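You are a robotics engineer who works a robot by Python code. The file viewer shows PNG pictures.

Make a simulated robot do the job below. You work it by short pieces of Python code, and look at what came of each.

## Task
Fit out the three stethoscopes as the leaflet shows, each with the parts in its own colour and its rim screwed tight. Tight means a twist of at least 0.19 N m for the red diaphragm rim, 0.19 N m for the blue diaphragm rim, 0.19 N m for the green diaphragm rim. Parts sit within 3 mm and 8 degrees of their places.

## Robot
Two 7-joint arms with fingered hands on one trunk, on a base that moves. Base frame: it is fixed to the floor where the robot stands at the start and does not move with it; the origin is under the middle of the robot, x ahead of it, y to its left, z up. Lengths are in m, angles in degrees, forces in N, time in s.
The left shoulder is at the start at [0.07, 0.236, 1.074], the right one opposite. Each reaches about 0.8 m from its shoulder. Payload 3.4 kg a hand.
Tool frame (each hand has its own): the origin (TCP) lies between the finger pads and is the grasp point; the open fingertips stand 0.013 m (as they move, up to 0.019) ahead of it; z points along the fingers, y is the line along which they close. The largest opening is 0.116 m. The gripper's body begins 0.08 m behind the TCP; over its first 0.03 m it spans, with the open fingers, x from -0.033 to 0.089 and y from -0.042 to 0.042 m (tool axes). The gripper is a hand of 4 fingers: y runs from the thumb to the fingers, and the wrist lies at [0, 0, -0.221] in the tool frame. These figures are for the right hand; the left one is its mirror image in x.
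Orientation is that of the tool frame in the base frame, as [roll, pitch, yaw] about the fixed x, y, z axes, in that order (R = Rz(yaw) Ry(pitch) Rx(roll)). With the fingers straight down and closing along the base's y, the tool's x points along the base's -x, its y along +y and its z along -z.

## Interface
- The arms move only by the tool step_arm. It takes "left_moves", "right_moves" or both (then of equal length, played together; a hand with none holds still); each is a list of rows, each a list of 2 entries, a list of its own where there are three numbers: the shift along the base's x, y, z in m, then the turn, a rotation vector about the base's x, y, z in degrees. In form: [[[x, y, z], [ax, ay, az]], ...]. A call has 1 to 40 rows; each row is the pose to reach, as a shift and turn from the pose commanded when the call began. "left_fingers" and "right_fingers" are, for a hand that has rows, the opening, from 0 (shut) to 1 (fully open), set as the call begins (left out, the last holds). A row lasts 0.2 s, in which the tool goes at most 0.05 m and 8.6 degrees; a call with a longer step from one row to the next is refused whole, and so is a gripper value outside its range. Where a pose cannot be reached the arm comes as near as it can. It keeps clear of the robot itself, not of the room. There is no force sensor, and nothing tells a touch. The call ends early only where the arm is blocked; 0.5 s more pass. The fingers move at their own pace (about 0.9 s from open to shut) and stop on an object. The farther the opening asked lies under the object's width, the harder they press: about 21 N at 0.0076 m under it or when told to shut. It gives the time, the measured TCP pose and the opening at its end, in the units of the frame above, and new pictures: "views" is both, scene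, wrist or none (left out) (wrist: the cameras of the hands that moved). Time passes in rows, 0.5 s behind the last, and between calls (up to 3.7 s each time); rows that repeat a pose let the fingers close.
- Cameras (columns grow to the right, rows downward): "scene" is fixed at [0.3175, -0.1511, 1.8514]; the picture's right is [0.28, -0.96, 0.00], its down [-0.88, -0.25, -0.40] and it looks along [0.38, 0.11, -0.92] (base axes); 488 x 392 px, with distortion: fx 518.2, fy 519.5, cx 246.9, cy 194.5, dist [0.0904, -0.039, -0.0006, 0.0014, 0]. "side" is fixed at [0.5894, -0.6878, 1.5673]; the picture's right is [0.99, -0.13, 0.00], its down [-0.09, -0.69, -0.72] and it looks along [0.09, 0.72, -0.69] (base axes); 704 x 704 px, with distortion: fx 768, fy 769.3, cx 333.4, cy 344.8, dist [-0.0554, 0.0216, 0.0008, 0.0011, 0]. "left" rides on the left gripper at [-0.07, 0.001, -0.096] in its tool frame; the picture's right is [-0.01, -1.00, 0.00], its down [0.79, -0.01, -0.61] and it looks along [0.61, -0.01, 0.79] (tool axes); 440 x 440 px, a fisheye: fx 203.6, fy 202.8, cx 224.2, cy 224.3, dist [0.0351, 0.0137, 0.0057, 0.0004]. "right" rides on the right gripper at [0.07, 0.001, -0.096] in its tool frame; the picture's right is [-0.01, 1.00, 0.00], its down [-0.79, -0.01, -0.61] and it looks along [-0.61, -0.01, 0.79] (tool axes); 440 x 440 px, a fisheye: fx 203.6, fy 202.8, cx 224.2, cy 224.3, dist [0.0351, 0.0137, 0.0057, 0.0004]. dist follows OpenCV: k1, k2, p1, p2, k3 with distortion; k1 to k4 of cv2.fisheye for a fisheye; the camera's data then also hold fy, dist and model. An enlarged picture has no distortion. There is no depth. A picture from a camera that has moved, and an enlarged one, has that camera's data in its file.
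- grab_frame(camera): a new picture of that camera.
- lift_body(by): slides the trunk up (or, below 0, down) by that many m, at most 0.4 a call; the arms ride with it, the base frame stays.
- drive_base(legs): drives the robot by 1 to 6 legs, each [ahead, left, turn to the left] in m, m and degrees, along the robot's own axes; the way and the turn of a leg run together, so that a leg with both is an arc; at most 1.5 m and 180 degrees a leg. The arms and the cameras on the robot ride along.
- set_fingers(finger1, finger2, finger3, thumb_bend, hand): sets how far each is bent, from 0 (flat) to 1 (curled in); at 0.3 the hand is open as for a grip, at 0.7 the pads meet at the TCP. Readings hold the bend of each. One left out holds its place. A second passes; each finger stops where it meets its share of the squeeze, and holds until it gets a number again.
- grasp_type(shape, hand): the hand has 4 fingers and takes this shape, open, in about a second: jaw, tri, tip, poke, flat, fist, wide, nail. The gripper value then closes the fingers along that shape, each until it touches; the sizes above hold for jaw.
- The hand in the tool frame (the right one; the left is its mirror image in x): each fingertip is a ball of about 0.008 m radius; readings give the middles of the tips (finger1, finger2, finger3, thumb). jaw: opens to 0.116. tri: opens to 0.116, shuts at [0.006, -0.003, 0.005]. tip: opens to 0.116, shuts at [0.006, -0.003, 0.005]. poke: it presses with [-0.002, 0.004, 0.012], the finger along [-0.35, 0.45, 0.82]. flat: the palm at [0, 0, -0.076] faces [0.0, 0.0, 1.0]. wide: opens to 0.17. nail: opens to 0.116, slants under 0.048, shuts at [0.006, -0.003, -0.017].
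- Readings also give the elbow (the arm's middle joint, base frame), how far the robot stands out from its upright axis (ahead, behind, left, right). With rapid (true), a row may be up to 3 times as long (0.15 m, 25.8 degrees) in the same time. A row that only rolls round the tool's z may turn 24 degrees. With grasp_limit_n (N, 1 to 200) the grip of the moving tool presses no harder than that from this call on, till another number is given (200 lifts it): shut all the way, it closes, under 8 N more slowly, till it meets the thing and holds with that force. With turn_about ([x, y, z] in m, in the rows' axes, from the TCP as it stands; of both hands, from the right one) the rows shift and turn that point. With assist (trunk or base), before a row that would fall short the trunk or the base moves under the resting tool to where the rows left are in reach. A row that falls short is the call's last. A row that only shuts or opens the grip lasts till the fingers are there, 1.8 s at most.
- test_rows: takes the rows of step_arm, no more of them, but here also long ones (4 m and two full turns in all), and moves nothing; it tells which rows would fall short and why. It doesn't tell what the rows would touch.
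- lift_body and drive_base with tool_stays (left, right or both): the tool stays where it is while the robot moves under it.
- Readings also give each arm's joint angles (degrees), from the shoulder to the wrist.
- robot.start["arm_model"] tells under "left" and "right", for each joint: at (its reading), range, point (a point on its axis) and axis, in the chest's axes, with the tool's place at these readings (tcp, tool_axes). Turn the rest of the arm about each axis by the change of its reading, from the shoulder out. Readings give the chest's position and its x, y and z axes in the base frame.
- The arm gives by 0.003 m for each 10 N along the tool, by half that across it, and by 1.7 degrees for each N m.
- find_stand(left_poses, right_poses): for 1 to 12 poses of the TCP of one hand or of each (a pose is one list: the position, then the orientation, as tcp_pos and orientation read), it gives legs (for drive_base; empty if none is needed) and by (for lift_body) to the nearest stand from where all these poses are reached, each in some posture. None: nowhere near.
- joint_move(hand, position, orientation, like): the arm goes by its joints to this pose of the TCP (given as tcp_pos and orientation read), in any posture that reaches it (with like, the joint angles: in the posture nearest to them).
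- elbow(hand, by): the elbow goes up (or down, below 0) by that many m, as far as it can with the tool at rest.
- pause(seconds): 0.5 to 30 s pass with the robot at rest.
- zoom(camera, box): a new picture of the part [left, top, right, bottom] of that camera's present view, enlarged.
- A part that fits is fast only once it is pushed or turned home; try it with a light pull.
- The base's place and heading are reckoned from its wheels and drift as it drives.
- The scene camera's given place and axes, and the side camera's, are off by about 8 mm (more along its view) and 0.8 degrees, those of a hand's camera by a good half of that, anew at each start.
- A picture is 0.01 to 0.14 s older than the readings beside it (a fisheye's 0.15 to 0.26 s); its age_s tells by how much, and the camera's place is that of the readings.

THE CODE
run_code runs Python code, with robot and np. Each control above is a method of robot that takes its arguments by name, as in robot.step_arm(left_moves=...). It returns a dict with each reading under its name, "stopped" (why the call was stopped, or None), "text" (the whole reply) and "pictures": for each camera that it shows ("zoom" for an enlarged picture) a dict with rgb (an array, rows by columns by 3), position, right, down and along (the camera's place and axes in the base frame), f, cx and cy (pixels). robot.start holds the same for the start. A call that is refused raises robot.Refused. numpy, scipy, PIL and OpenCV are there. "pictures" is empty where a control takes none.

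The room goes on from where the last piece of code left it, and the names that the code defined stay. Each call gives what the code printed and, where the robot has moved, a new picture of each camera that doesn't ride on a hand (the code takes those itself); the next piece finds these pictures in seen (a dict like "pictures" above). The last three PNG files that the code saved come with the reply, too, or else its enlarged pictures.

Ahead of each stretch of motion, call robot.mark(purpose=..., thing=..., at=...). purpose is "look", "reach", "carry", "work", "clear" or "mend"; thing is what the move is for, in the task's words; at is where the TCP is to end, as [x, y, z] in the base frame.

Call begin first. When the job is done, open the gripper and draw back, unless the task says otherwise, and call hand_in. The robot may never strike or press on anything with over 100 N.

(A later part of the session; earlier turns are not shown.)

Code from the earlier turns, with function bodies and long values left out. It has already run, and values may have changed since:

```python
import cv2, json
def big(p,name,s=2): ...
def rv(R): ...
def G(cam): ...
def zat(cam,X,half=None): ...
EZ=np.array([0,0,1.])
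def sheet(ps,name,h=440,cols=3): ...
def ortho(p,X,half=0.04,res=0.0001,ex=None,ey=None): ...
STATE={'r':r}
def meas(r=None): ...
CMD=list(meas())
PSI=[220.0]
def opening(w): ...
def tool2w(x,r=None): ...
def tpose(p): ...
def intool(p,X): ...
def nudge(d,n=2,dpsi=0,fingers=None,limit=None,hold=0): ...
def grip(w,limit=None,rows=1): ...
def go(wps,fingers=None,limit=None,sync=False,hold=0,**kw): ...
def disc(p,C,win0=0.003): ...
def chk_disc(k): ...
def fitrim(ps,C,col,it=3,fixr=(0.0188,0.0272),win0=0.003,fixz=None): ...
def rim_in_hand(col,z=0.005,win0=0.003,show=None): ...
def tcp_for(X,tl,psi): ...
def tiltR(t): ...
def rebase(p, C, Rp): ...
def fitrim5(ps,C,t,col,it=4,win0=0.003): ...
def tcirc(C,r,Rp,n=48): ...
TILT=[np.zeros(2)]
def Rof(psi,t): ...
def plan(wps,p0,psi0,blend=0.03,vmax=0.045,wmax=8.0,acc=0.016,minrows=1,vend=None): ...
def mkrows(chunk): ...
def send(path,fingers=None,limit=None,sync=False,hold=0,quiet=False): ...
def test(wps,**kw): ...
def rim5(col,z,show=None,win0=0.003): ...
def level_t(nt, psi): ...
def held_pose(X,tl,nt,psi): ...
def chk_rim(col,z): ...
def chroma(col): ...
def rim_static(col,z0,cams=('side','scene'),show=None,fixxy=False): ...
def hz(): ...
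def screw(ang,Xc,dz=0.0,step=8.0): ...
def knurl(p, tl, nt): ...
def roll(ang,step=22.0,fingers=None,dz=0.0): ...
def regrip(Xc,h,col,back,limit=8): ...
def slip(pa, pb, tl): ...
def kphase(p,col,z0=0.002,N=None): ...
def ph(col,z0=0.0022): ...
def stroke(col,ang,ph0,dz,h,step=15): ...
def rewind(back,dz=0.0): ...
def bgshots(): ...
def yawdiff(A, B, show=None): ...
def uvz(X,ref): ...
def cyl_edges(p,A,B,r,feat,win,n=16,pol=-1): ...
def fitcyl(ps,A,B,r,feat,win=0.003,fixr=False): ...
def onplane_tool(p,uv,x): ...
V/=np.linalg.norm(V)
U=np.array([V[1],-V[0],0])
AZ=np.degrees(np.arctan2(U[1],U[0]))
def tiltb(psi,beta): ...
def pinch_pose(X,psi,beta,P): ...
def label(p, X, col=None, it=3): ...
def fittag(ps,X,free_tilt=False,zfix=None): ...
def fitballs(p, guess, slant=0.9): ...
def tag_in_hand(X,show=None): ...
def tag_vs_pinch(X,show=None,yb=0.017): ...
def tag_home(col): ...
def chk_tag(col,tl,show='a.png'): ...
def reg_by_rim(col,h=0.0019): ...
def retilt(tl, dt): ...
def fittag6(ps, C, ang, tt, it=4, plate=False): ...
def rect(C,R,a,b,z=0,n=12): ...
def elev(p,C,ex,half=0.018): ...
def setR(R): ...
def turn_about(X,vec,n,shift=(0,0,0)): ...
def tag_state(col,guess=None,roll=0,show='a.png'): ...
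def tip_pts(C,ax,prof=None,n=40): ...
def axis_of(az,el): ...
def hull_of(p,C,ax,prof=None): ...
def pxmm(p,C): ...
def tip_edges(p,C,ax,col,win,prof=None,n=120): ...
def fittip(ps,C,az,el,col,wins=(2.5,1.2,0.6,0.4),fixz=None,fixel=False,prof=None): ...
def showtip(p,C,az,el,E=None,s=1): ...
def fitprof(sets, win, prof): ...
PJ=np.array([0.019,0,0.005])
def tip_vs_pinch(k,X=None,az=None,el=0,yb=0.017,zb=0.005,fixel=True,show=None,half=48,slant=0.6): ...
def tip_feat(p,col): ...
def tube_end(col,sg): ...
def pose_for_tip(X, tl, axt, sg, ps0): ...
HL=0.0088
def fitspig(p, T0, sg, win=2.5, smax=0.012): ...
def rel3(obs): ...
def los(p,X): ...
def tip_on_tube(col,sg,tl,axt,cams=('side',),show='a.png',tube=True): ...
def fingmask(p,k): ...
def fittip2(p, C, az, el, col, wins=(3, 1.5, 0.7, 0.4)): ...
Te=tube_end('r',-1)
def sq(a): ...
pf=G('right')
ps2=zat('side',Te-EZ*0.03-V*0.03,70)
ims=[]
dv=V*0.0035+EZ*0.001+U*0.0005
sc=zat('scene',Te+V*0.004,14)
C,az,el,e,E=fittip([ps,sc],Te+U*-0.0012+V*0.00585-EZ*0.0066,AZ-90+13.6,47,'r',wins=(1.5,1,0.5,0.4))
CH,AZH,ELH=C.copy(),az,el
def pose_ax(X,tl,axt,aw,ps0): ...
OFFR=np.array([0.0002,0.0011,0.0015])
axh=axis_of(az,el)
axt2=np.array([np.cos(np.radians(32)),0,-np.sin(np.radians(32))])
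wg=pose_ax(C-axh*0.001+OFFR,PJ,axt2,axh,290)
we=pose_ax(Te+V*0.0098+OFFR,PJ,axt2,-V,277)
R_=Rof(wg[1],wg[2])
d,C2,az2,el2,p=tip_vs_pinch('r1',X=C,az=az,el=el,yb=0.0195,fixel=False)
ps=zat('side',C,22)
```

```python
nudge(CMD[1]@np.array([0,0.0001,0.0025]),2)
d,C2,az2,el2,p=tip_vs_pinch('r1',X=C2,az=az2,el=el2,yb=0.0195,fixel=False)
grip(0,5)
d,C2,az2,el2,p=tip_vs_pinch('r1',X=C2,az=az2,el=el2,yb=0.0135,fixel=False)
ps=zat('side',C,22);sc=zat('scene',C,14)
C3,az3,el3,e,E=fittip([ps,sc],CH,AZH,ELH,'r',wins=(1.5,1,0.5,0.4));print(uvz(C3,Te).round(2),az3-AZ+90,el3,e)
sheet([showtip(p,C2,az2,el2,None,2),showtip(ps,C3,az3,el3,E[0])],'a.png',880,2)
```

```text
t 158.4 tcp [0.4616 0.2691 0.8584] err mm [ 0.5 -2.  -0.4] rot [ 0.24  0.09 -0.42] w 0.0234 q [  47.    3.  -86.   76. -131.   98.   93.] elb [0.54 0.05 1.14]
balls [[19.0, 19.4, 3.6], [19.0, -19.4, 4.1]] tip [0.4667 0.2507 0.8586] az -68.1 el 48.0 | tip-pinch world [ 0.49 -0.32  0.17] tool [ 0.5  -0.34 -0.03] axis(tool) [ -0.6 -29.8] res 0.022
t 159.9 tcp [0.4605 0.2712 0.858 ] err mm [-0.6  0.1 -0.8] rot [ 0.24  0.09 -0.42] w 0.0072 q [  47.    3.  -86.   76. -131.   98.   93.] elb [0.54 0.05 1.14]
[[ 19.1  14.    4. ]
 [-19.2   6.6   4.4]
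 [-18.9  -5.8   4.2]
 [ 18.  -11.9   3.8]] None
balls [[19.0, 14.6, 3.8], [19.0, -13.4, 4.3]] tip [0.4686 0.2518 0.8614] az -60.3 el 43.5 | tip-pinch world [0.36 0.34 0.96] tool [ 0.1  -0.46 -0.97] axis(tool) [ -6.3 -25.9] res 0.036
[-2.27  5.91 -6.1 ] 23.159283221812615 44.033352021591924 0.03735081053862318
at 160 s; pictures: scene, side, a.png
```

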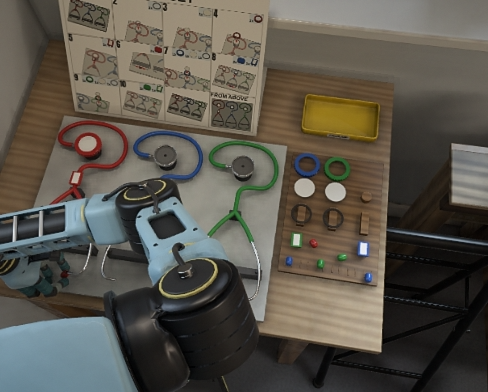

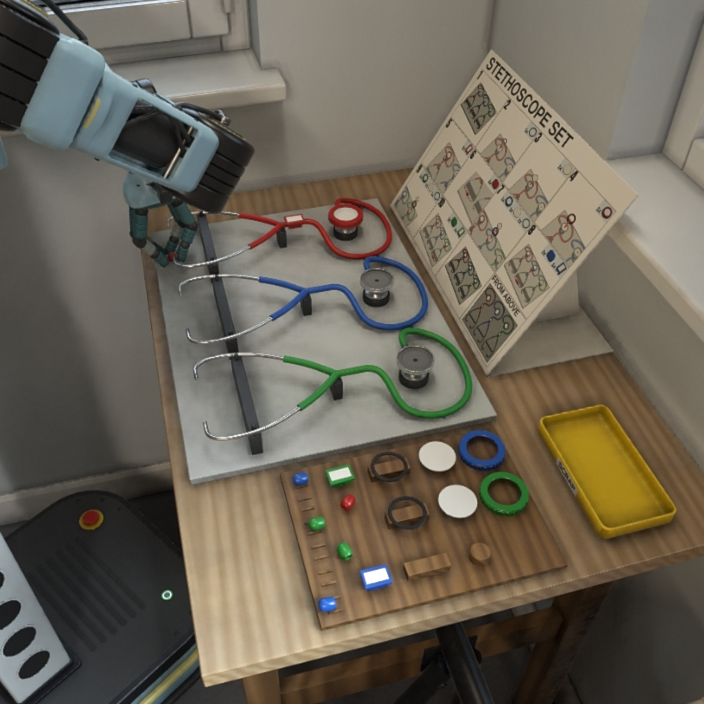

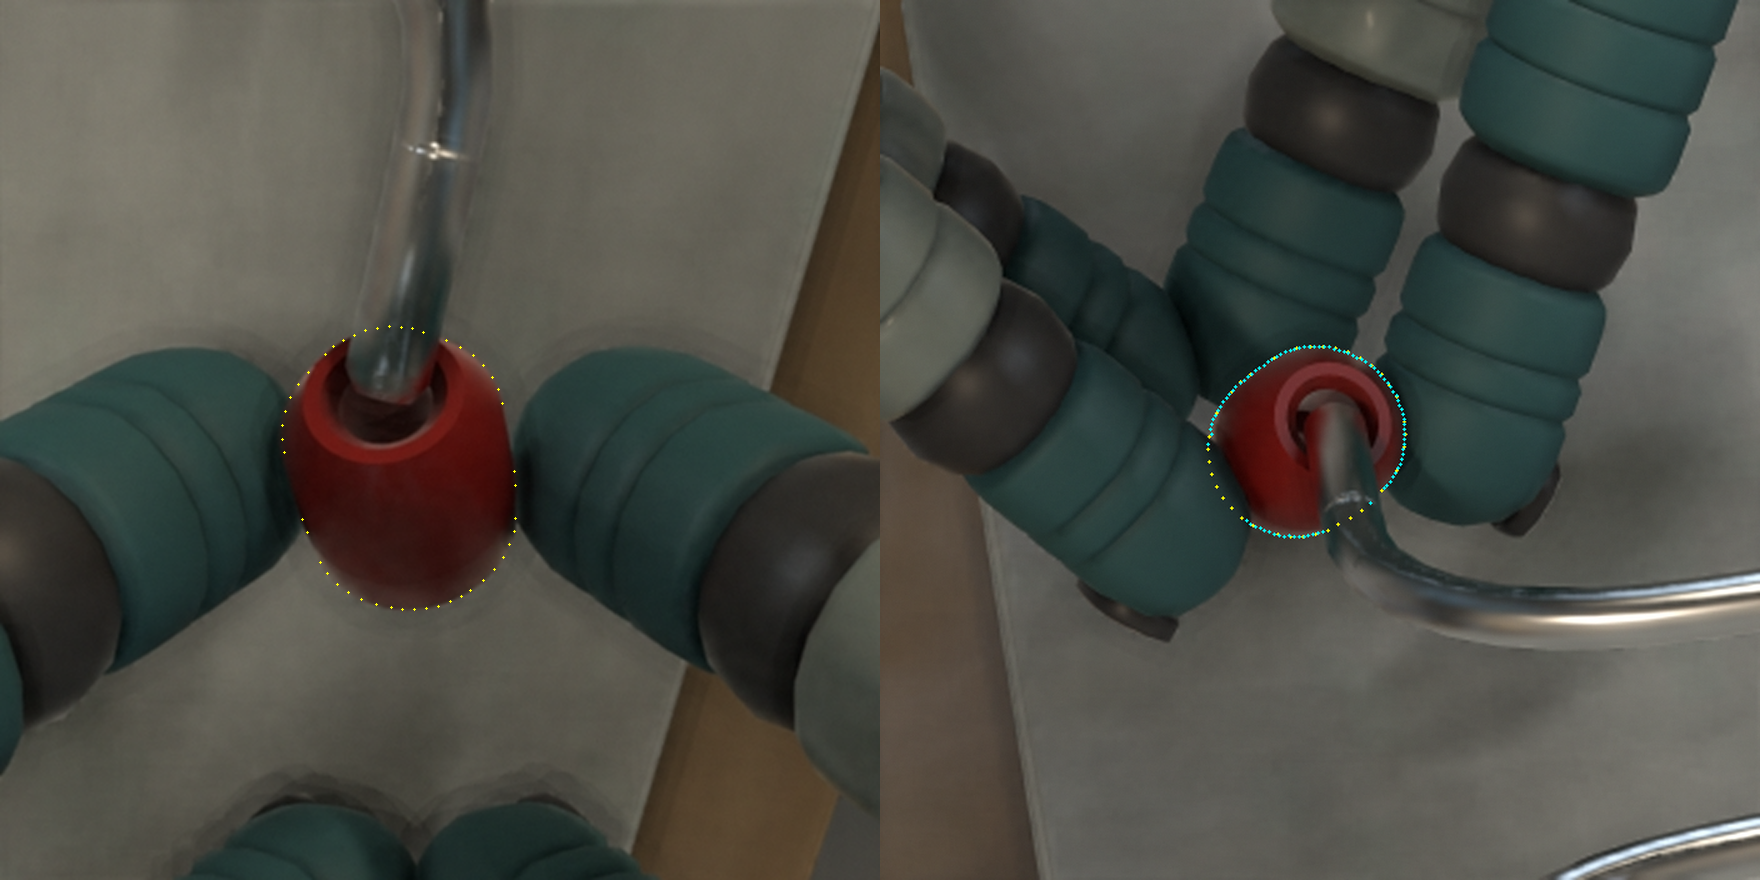

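```python
t_,R_=tpose(p);tl=intool(p,C2);a0=axis_of(az3,el3);axt=a0@CMD[1];print(tl*1000,axt)
S_t=tl+axt*HL;Sc=CMD[0]+CMD[1]@S_t   # mouth in the commanded frame
print('mouth cmd - tube end',uvz(Sc,Te))
we=pose_ax(Sc,S_t,axt,-V,277);R1=Rof(we[1],we[2]);vec=rv(R1@CMD[1].T);print(we,vec)
path=turn_about(Sc,vec,8,shift=-V*0.0005);q_=path[-1];path+=[(q_[0]-V*0.0015,q_[1],q_[2])]
robot.mark(purpose="mend",thing="red ear tip",at=[float(v) for v in path[-1][0]])
send(path)
x,tl,axt,C,p=tip_on_tube('r',-1,tl,axt,tube=False)
print(np.array(STATE['r']['right_fingertips'])*1000)
```

```text
[19.0973  0.1719  3.0646] [ 0.8816 -0.1147 -0.4579]
mouth cmd - tube end [ 1.2752  1.2683 -0.344 ]
(array([0.47  , 0.272 , 0.8791]), np.float64(270.75716645066575), array([27.4458,  0.3627])) [ 43.806    8.5466 -19.5213]
t 162.2 tcp [0.4693 0.2691 0.8778] err mm [-0.9 -1.  -1.3] rot [ 0.35  0.27 -0.02] w 0.0067 q [  32.   36.  -79.  114. -155.   60.  118.] elb [ 0.58 -0.12  1.12]
tip in tool [18.35  0.62  1.32] axis(tool) [ -5.  -30.9] world yaw -1.5 el 4.9 res 0.022 | tip-tube end (nominal) [ 1.77  6.35 -0.09]
   side tip-tube end (nominal) [ 2.94  6.29 -0.17] res 0.126 n 70
[[ 18.7  12.5   4.2]
 [-19.2   6.6   4.4]
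 [-18.9  -5.8   4.2]
 [ 18.  -11.9   3.8]]
at 162 s; pictures: scene, side, a.png
```

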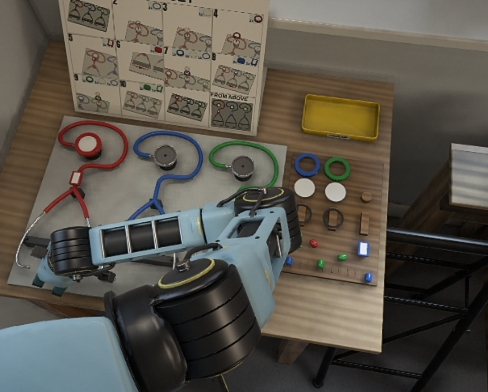

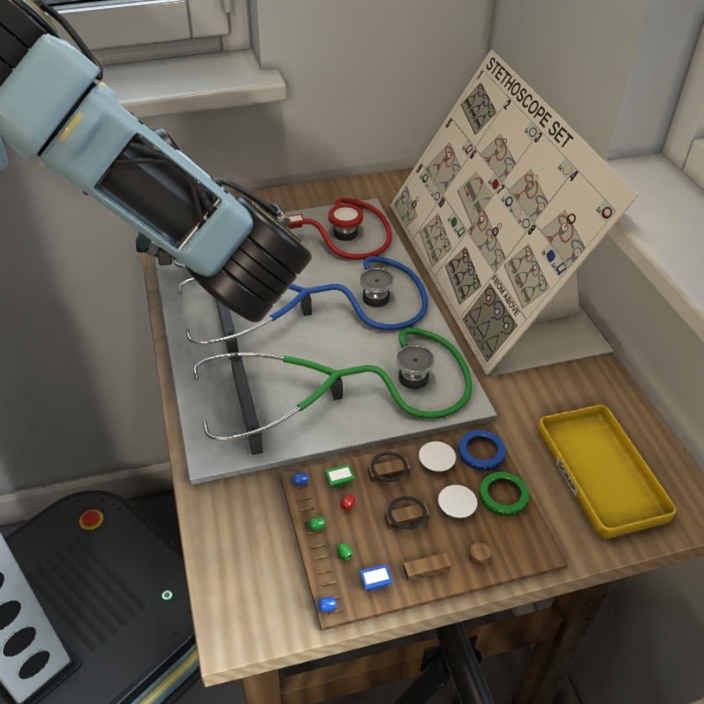

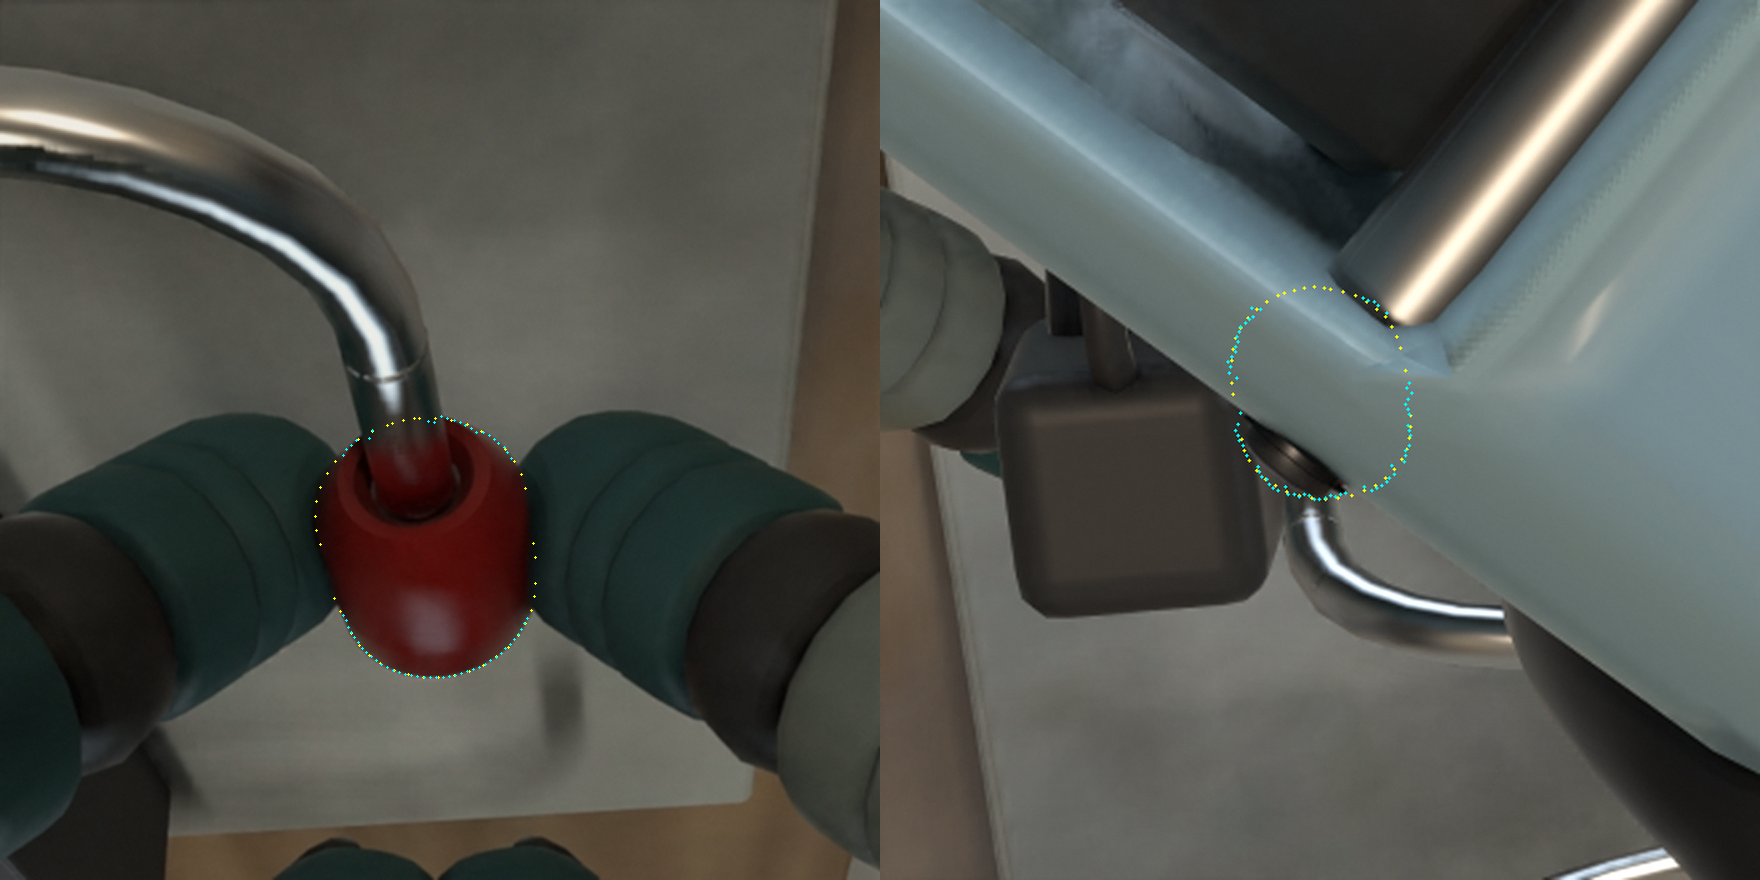

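```python
dv=-V*0.008+EZ*0.0008-U*0.0004
robot.mark(purpose="work",thing="red ear tip",at=[float(v) for v in CMD[0]+dv])
nudge(dv,4)
x,tl,axt,C,p=tip_on_tube('r',-1,tl,axt,cams=(),tube=False)
print(np.array(STATE['r']['right_fingertips'])*1000)
```

```text
t 163.4 tcp [0.4692 0.2623 0.8783] err mm [-1.6  0.2 -1.6] rot [0.55 0.27 0.08] w 0.0064 q [  31.   38.  -79.  115. -155.   59.  118.] elb [ 0.58 -0.12  1.12]
tip in tool [14.38  0.45  4.81] axis(tool) [ -4.  -22.1] world yaw -2.4 el -5.2 res 0.021 | tip-tube end (nominal) [0.05 6.35 0.24]
[[ 18.7  12.5   4.2]
 [-19.2   6.6   4.4]
 [-18.9  -5.8   4.2]
 [ 18.5 -12.    5. ]]
at 163 s; pictures: scene, side, a.png
```

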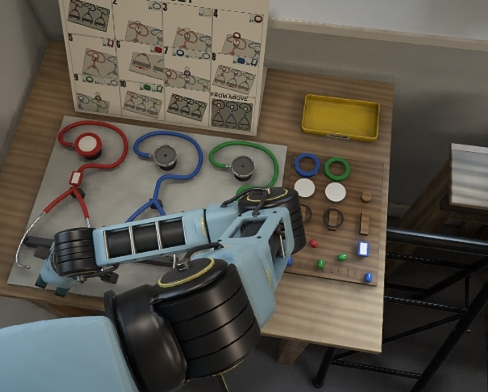

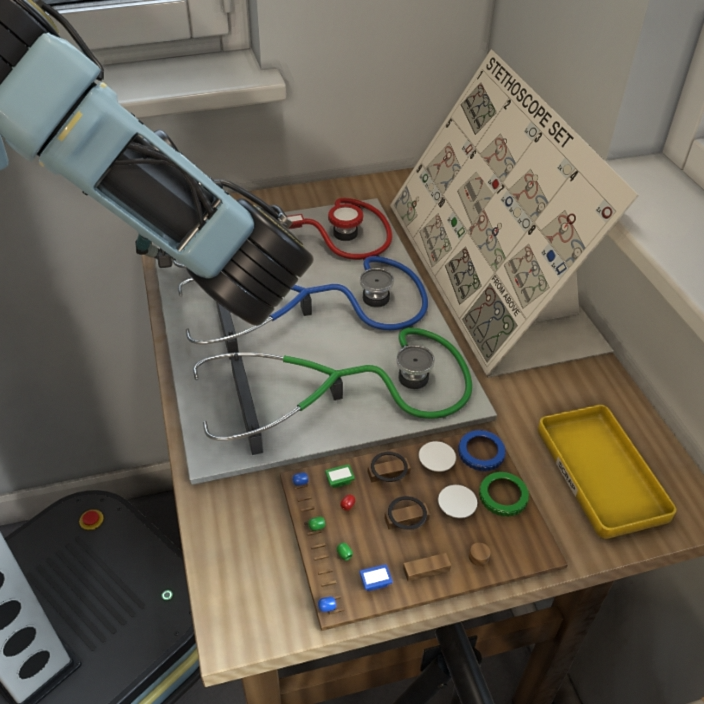

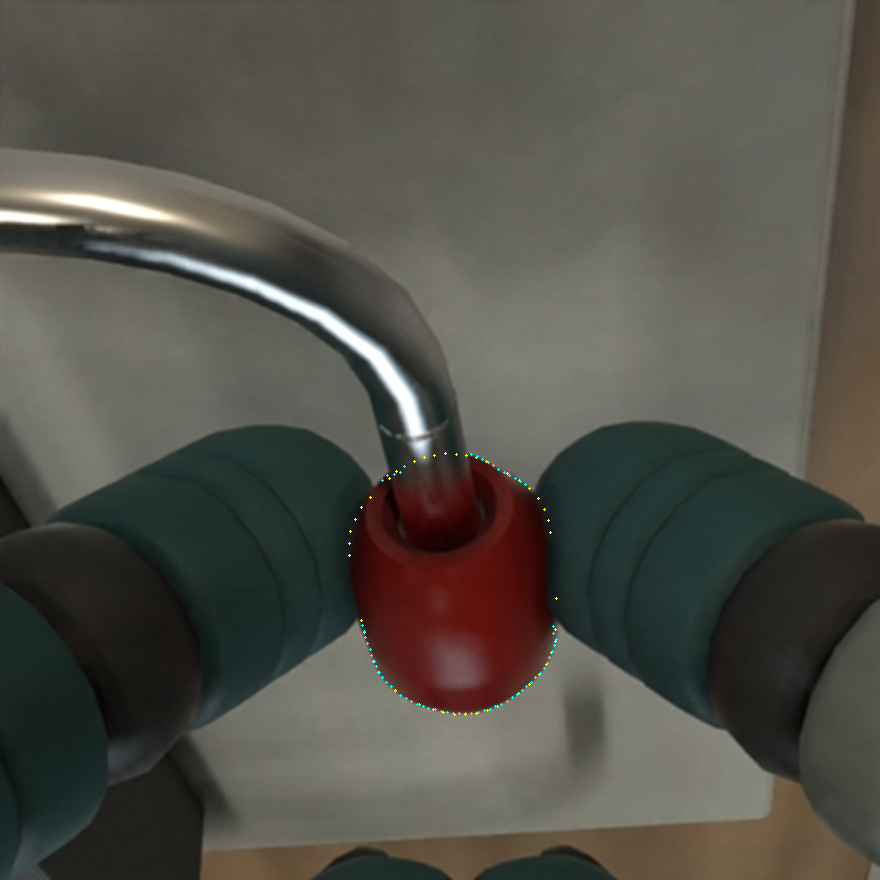

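```python
def seam_view(p,C,axw,sg):
    # the tube's top line from the tip's mouth onward, laid flat with mm ticks
    S=C+axw*HL;im,_=ortho(p,S+sg*V*0.008+EZ*0.00245,0.012,0.00004,U,-sg*V);im=im.copy()
    for k in range(-4,21):
        y=int(round(299.5-(k-8)*25));cv2.line(im,(190,y),(215 if k%5==0 else 202,y),(255,255,0),1)
        if k%5==0: cv2.putText(im,str(k),(155,y+5),0,0.5,(255,255,0))
    return im
t_,R_=tpose(p)
sheet([seam_view(p,C,R_@axt,-1),seam_view(zat('side',tube_end('b',-1),20),tube_end('b',-1)+V*HL,-V,-1),seam_view(zat('side',tube_end('g',-1),20),tube_end('g',-1)+V*HL,-V,-1)],'a.png',600,3)
```

```text
at 163 s; pictures: a.png
```

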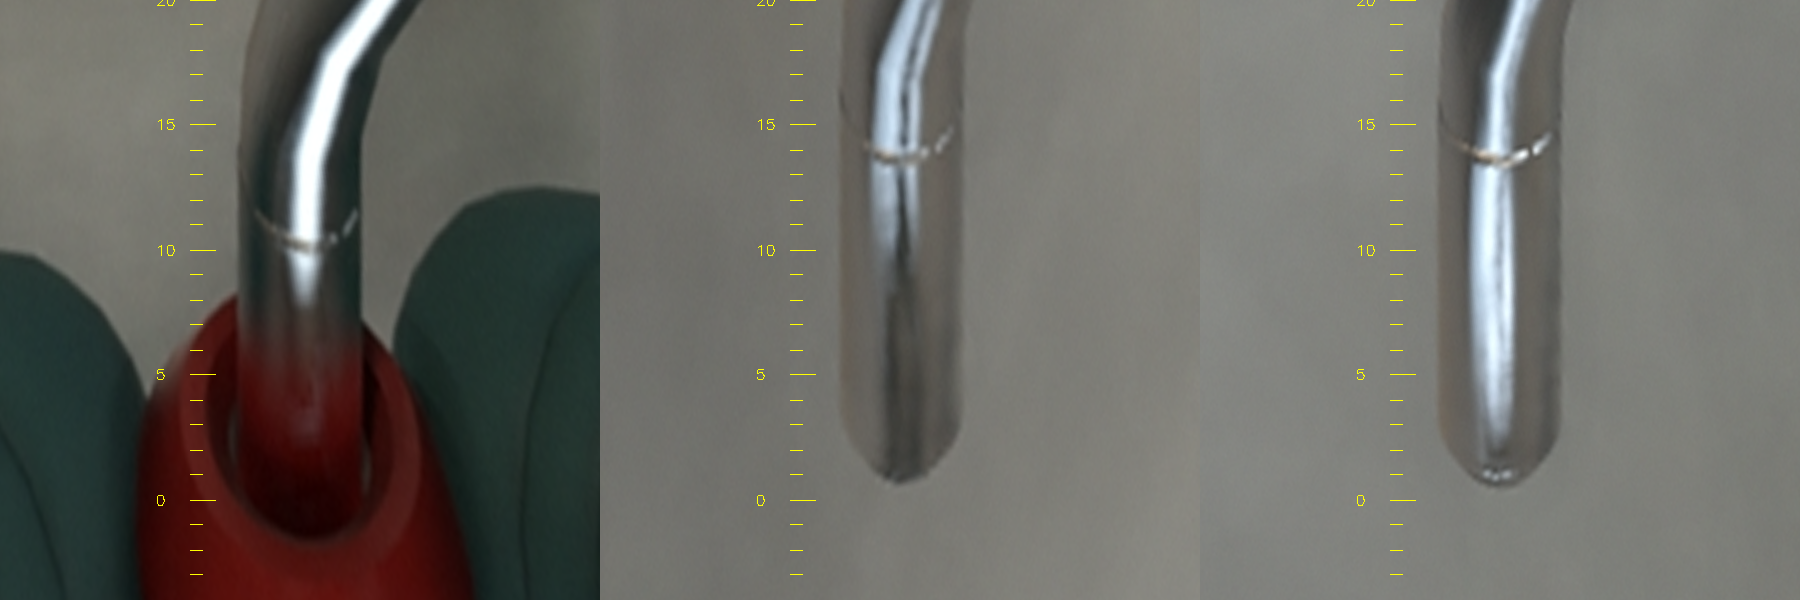

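```python
dv=V*0.022+EZ*0.0012
robot.mark(purpose="work",thing="red ear tip",at=[float(v) for v in CMD[0]+dv-V*0.01])
p0=CMD[0].copy()
send([(p0,PSI[0]),(p0+dv*0.25,PSI[0]),(p0+dv*0.7,PSI[0]),(p0+dv,PSI[0])],fingers=opening(0.018))
tl=tl+CMD[1].T@(-dv)
x,tl,axt,C,p=tip_on_tube('r',-1,tl,axt,cams=(),tube=False,show=None)
t_,R_=tpose(p);print('tip - pinch',uvz(C,t_+R_@[0.019,0,0.004]))
sheet([p,seam_view(p,C,R_@axt,-1)],'a.png',700,2)
```

```text
t 165.4 tcp [0.4651 0.2821 0.8807] err mm [-2.9 -1.8 -0.4] rot [0.15 0.36 0.13] w 0.0185 q [  32.   34.  -79.  112. -154.   61.  118.] elb [ 0.58 -0.1   1.12]
tip in tool [30.43 -2.81 -2.82] axis(tool) [ -5.1 -21.3] world yaw -1.4 el -5.6 res 0.021 | tip-tube end (nominal) [-0.24  6.64 -0.35]
tip - pinch [  1.3048 -13.5192   0.7455]
at 165 s; pictures: scene, side, a.png
```

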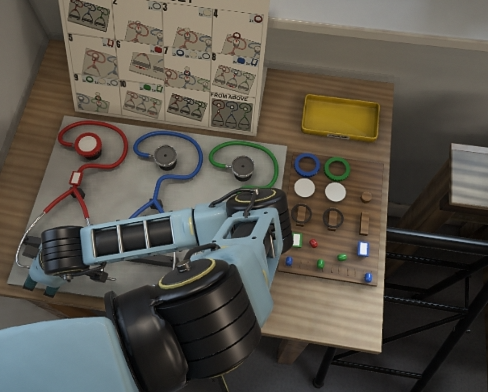

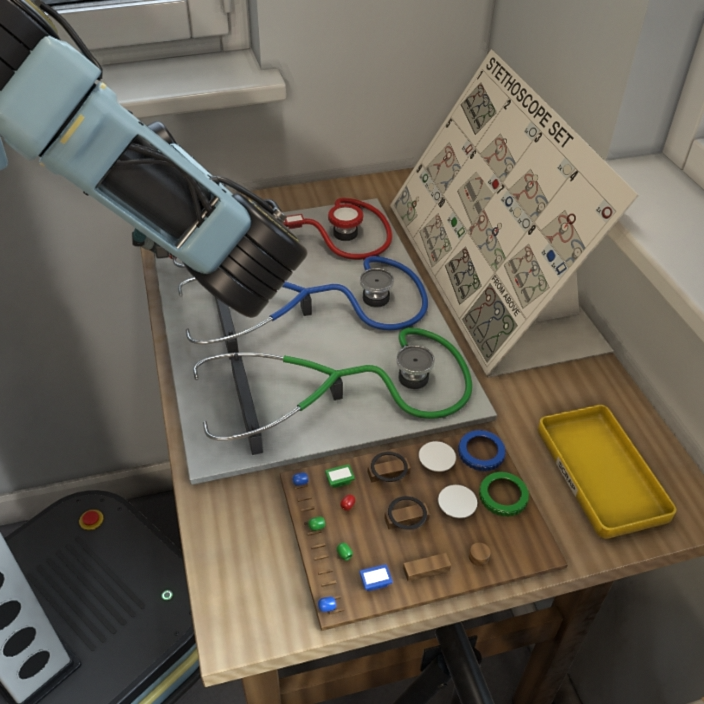

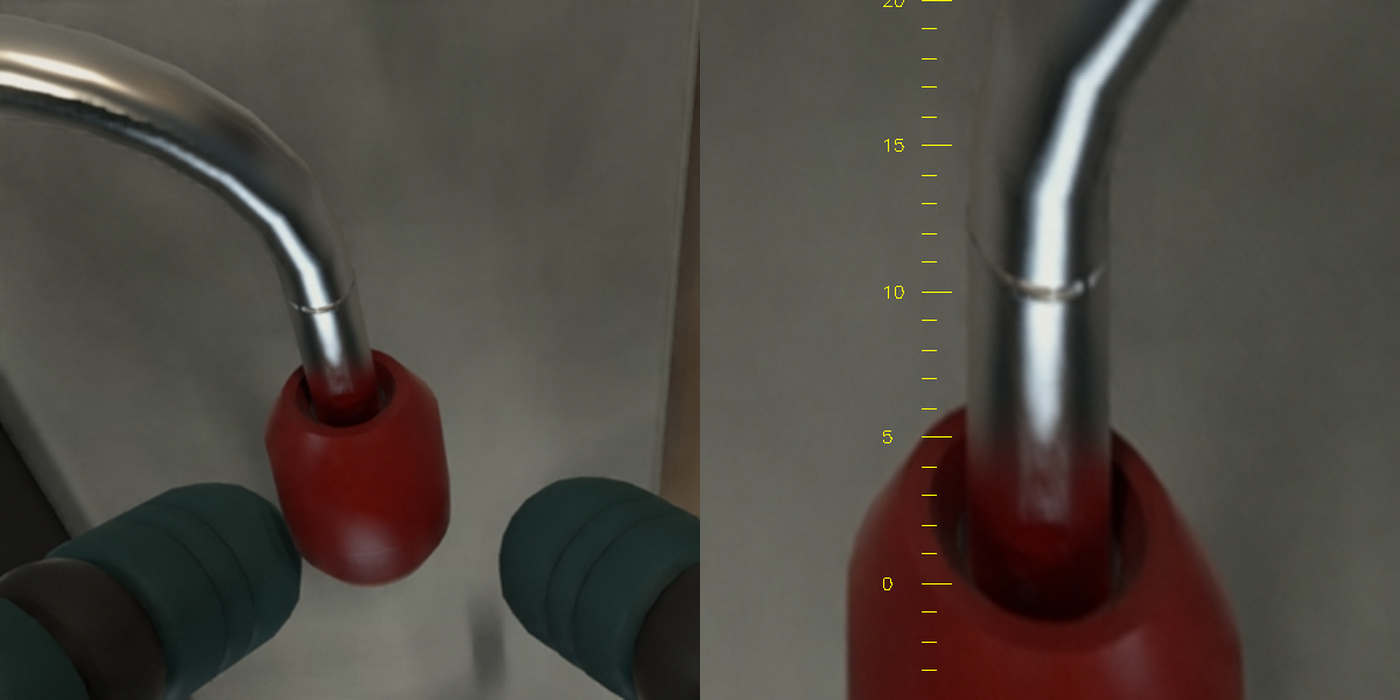

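```python
PS=np.array([0.019,0,0.004]);Xp=CMD[0]+CMD[1]@PS
Xb=Xp+U*0.0015+V*0.003+EZ*0.0003
path=turn_about(Xp,[0,0,6.0],2,shift=Xb-Xp);q_=path[-1]
path+=[q_]+[(q_[0]-V*0.0095*(i+1)/4,q_[1],q_[2]) for i in range(4)]
send(path,fingers=0.0,limit=12)
def after_push(col,sg,tl,axt):
    x,tl,axt,C,p=tip_on_tube(col,sg,tl,axt,cams=(),tube=False,show=None)
    t_,R_=tpose(p);print('tip - pinch',uvz(C,t_+R_@PS),np.round(np.array(STATE['r']['right_fingertips'])*1000,1).tolist())
    sheet([showtip(p,C,np.degrees(np.arctan2((R_@axt)[1],(R_@axt)[0])),np.degrees(np.arcsin((R_@axt)[2])),None,2),seam_view(p,C,R_@axt,sg)],'a.png',700,2);return tl,axt,C,p
axt=CMD[1].T@(-V);tl=PS+axt*0.0152
tl,axt,C,p=after_push('r',-1,tl,axt)
```

```text
t 167.3 tcp [0.4676 0.2783 0.8793] err mm [-1.2  0.8 -2.1] rot [ 0.31  0.39 -0.17] w 0.0001 q [  34.   35.  -79.  112. -150.   58.  111.] elb [ 0.58 -0.11  1.12]
tip in tool [32.36  0.74 -3.15] axis(tool) [ -0.6 -24.1] world yaw -0.2 el -2.8 res 0.023 | tip-tube end (nominal) [ 0.01  3.24 -0.07]
tip - pinch [ -0.9518 -15.1431   0.1247] [[18.4, 8.0, 5.6], [-19.2, 6.5, 4.1], [-18.5, -5.2, 3.6], [17.5, -1.6, 3.3]]
at 167 s; pictures: scene, side, a.png
```

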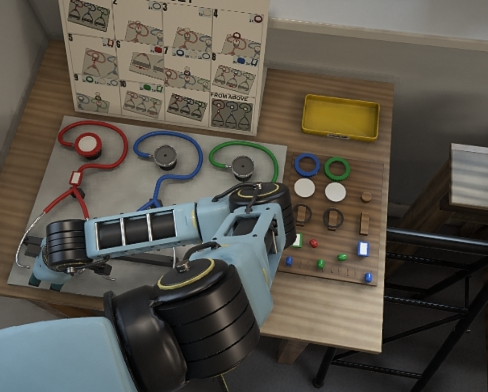

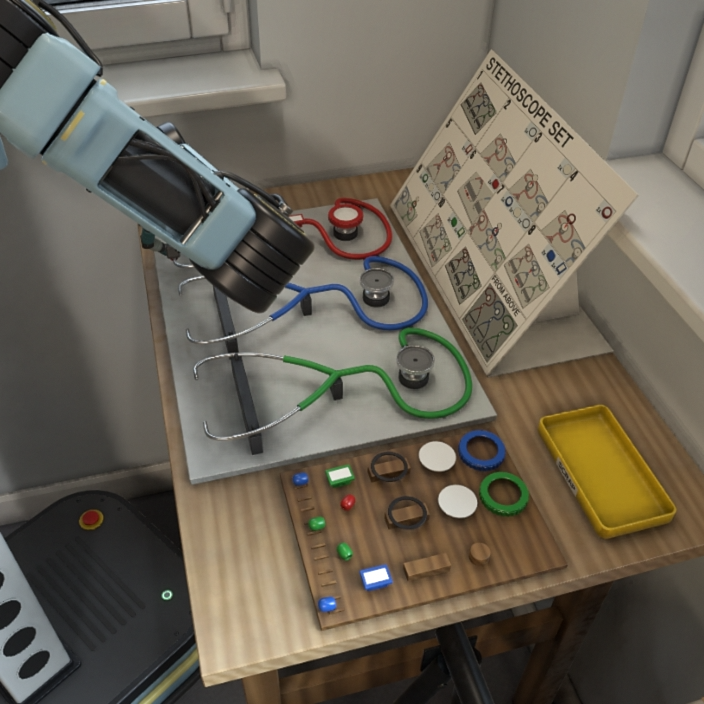

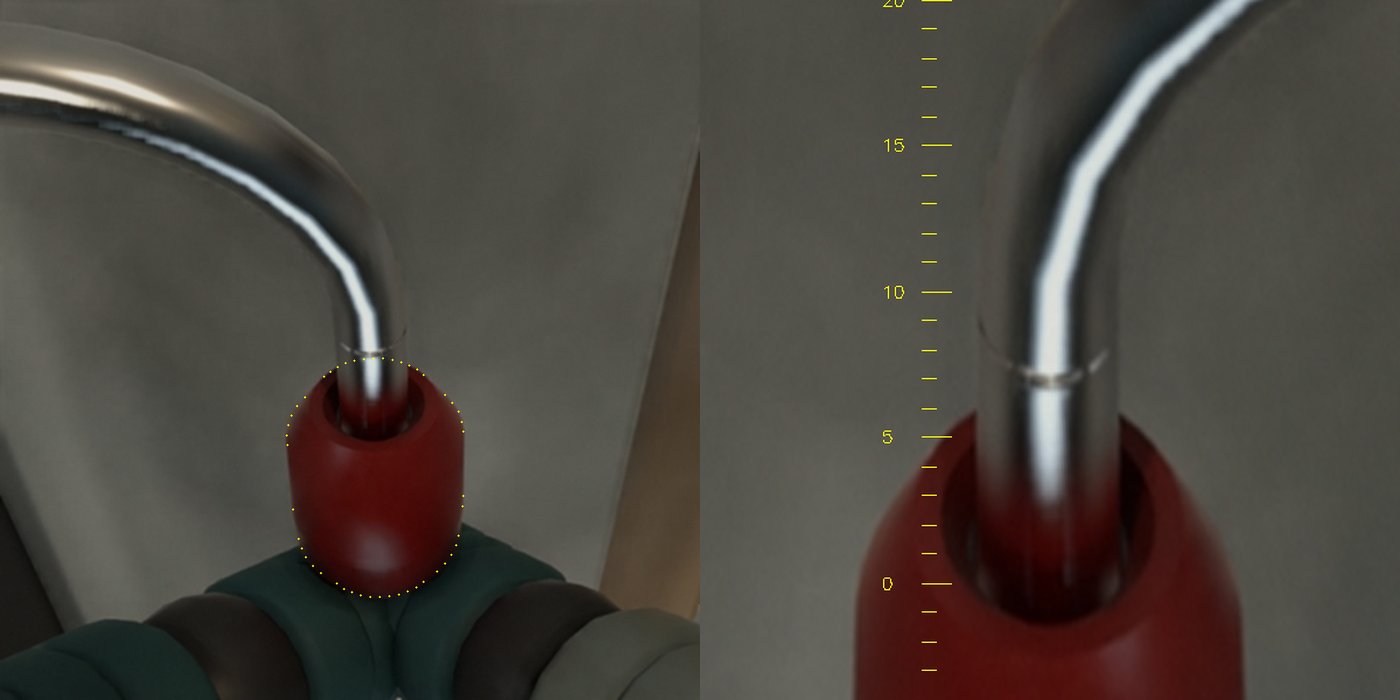

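```python
nudge(-V*0.0045-U*0.0003,3)
tl,axt,C,p=after_push('r',-1,tl,axt)
```

```text
t 168.4 tcp [0.4678 0.2743 0.8798] err mm [-1.3  1.3 -1.6] rot [ 0.3   0.48 -0.13] w 0.0001 q [  33.   36.  -79.  113. -150.   58.  111.] elb [ 0.59 -0.11  1.13]
tip in tool [31.58  0.81 -1.75] axis(tool) [  0.4 -23.8] world yaw -1.3 el -3.2 res 0.028 | tip-tube end (nominal) [-0.78  0.56 -1.63]
tip - pinch [ -1.009  -13.7995  -0.7623] [[19.3, 5.5, 5.5], [-19.2, 6.5, 4.1], [-18.5, -5.2, 3.6], [17.5, -1.6, 3.3]]
at 168 s; pictures: scene, side, a.png
```

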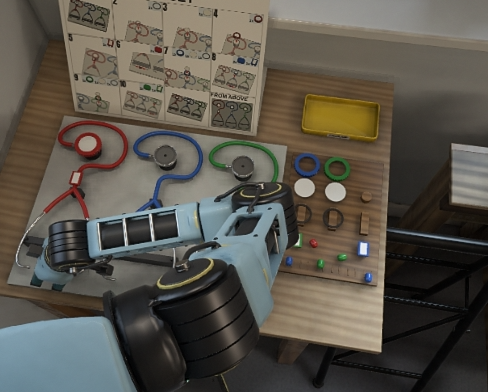

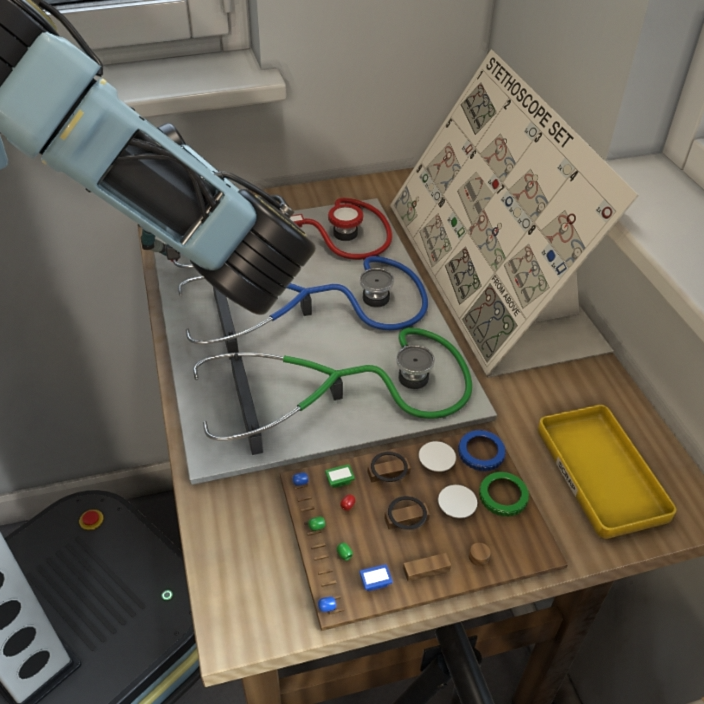

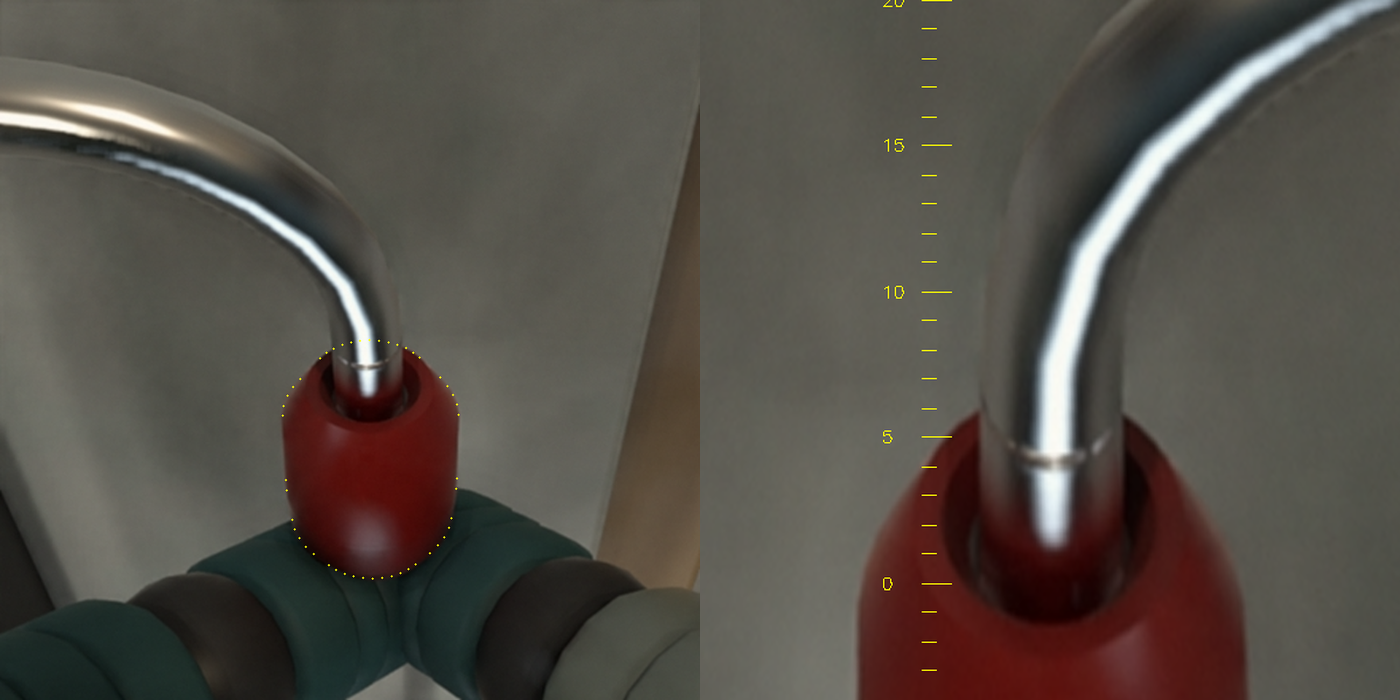

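```python
nudge(-V*0.0025,2)
tl,axt,C,p=after_push('r',-1,tl,axt)
```

```text
t 169.4 tcp [0.4673 0.2735 0.881 ] err mm [-2.1  2.9 -0.4] rot [ 0.3   0.48 -0.03] w 0.0001 q [  33.   37.  -79.  113. -150.   58.  111.] elb [ 0.59 -0.11  1.13]
tip in tool [30.97  0.54 -0.81] axis(tool) [ -2.8 -23.8] world yaw 2.1 el -3.2 res 0.021 | tip-tube end (nominal) [-0.23 -0.13 -1.17]
tip - pinch [ -0.7005 -12.8219  -1.304 ] [[18.6, 4.3, 5.7], [-19.2, 6.5, 4.1], [-18.5, -5.2, 3.6], [17.2, 1.5, 1.4]]
at 169 s; pictures: scene, side, a.png
```

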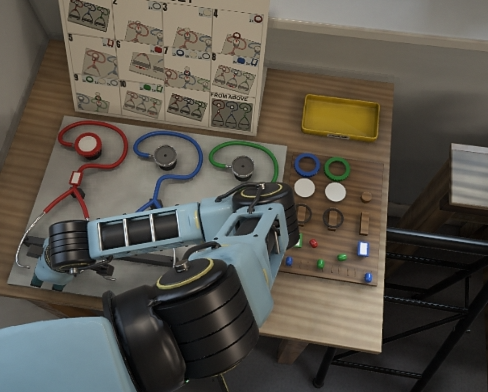

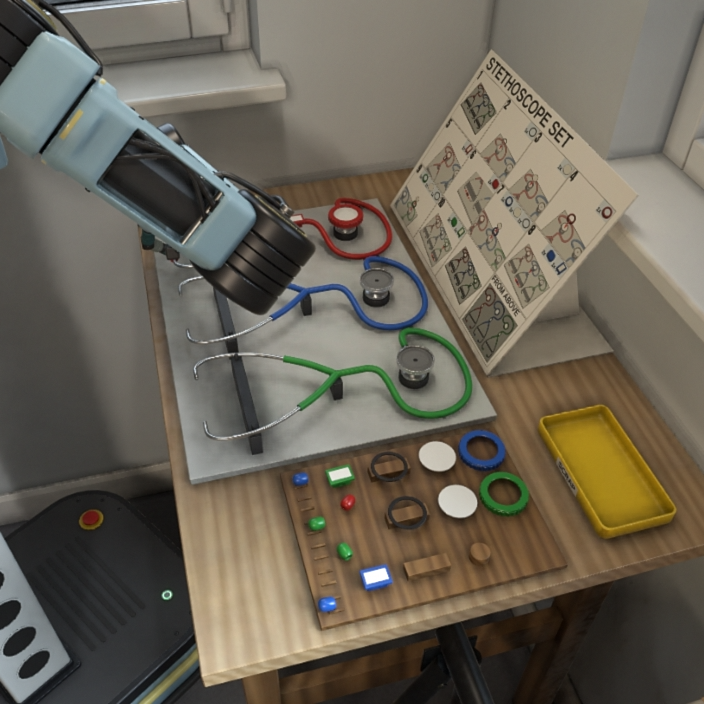

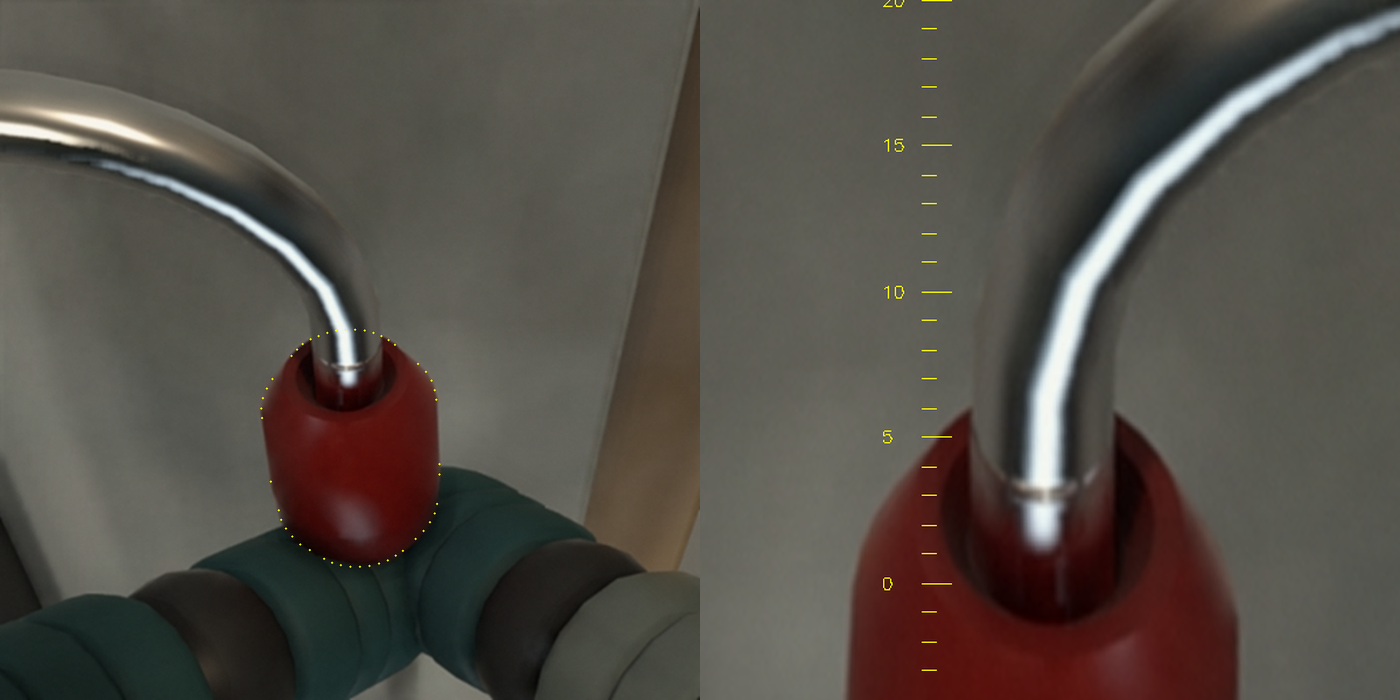

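```python
nudge(-V*0.0025,2,limit=5)
tl,axt,C,p=after_push('r',-1,tl,axt)
```

```text
t 170.5 tcp [0.4664 0.2722 0.8817] err mm [-3.3  4.1  0.3] rot [ 0.3   0.48 -0.03] w 0.0001 q [  33.   37.  -79.  113. -150.   58.  111.] elb [ 0.59 -0.11  1.13]
tip in tool [30.5  -0.55  0.35] axis(tool) [ -3.1 -25.3] world yaw 2.3 el -1.5 res 0.022 | tip-tube end (nominal) [ 0.65 -1.18 -1.5 ]
tip - pinch [  0.384  -11.8823  -2.1142] [[18.8, 7.1, 6.0], [-19.2, 6.5, 4.1], [-18.6, -5.5, 3.9], [15.7, 0.3, 1.9]]
at 170 s; pictures: scene, side, a.png
```

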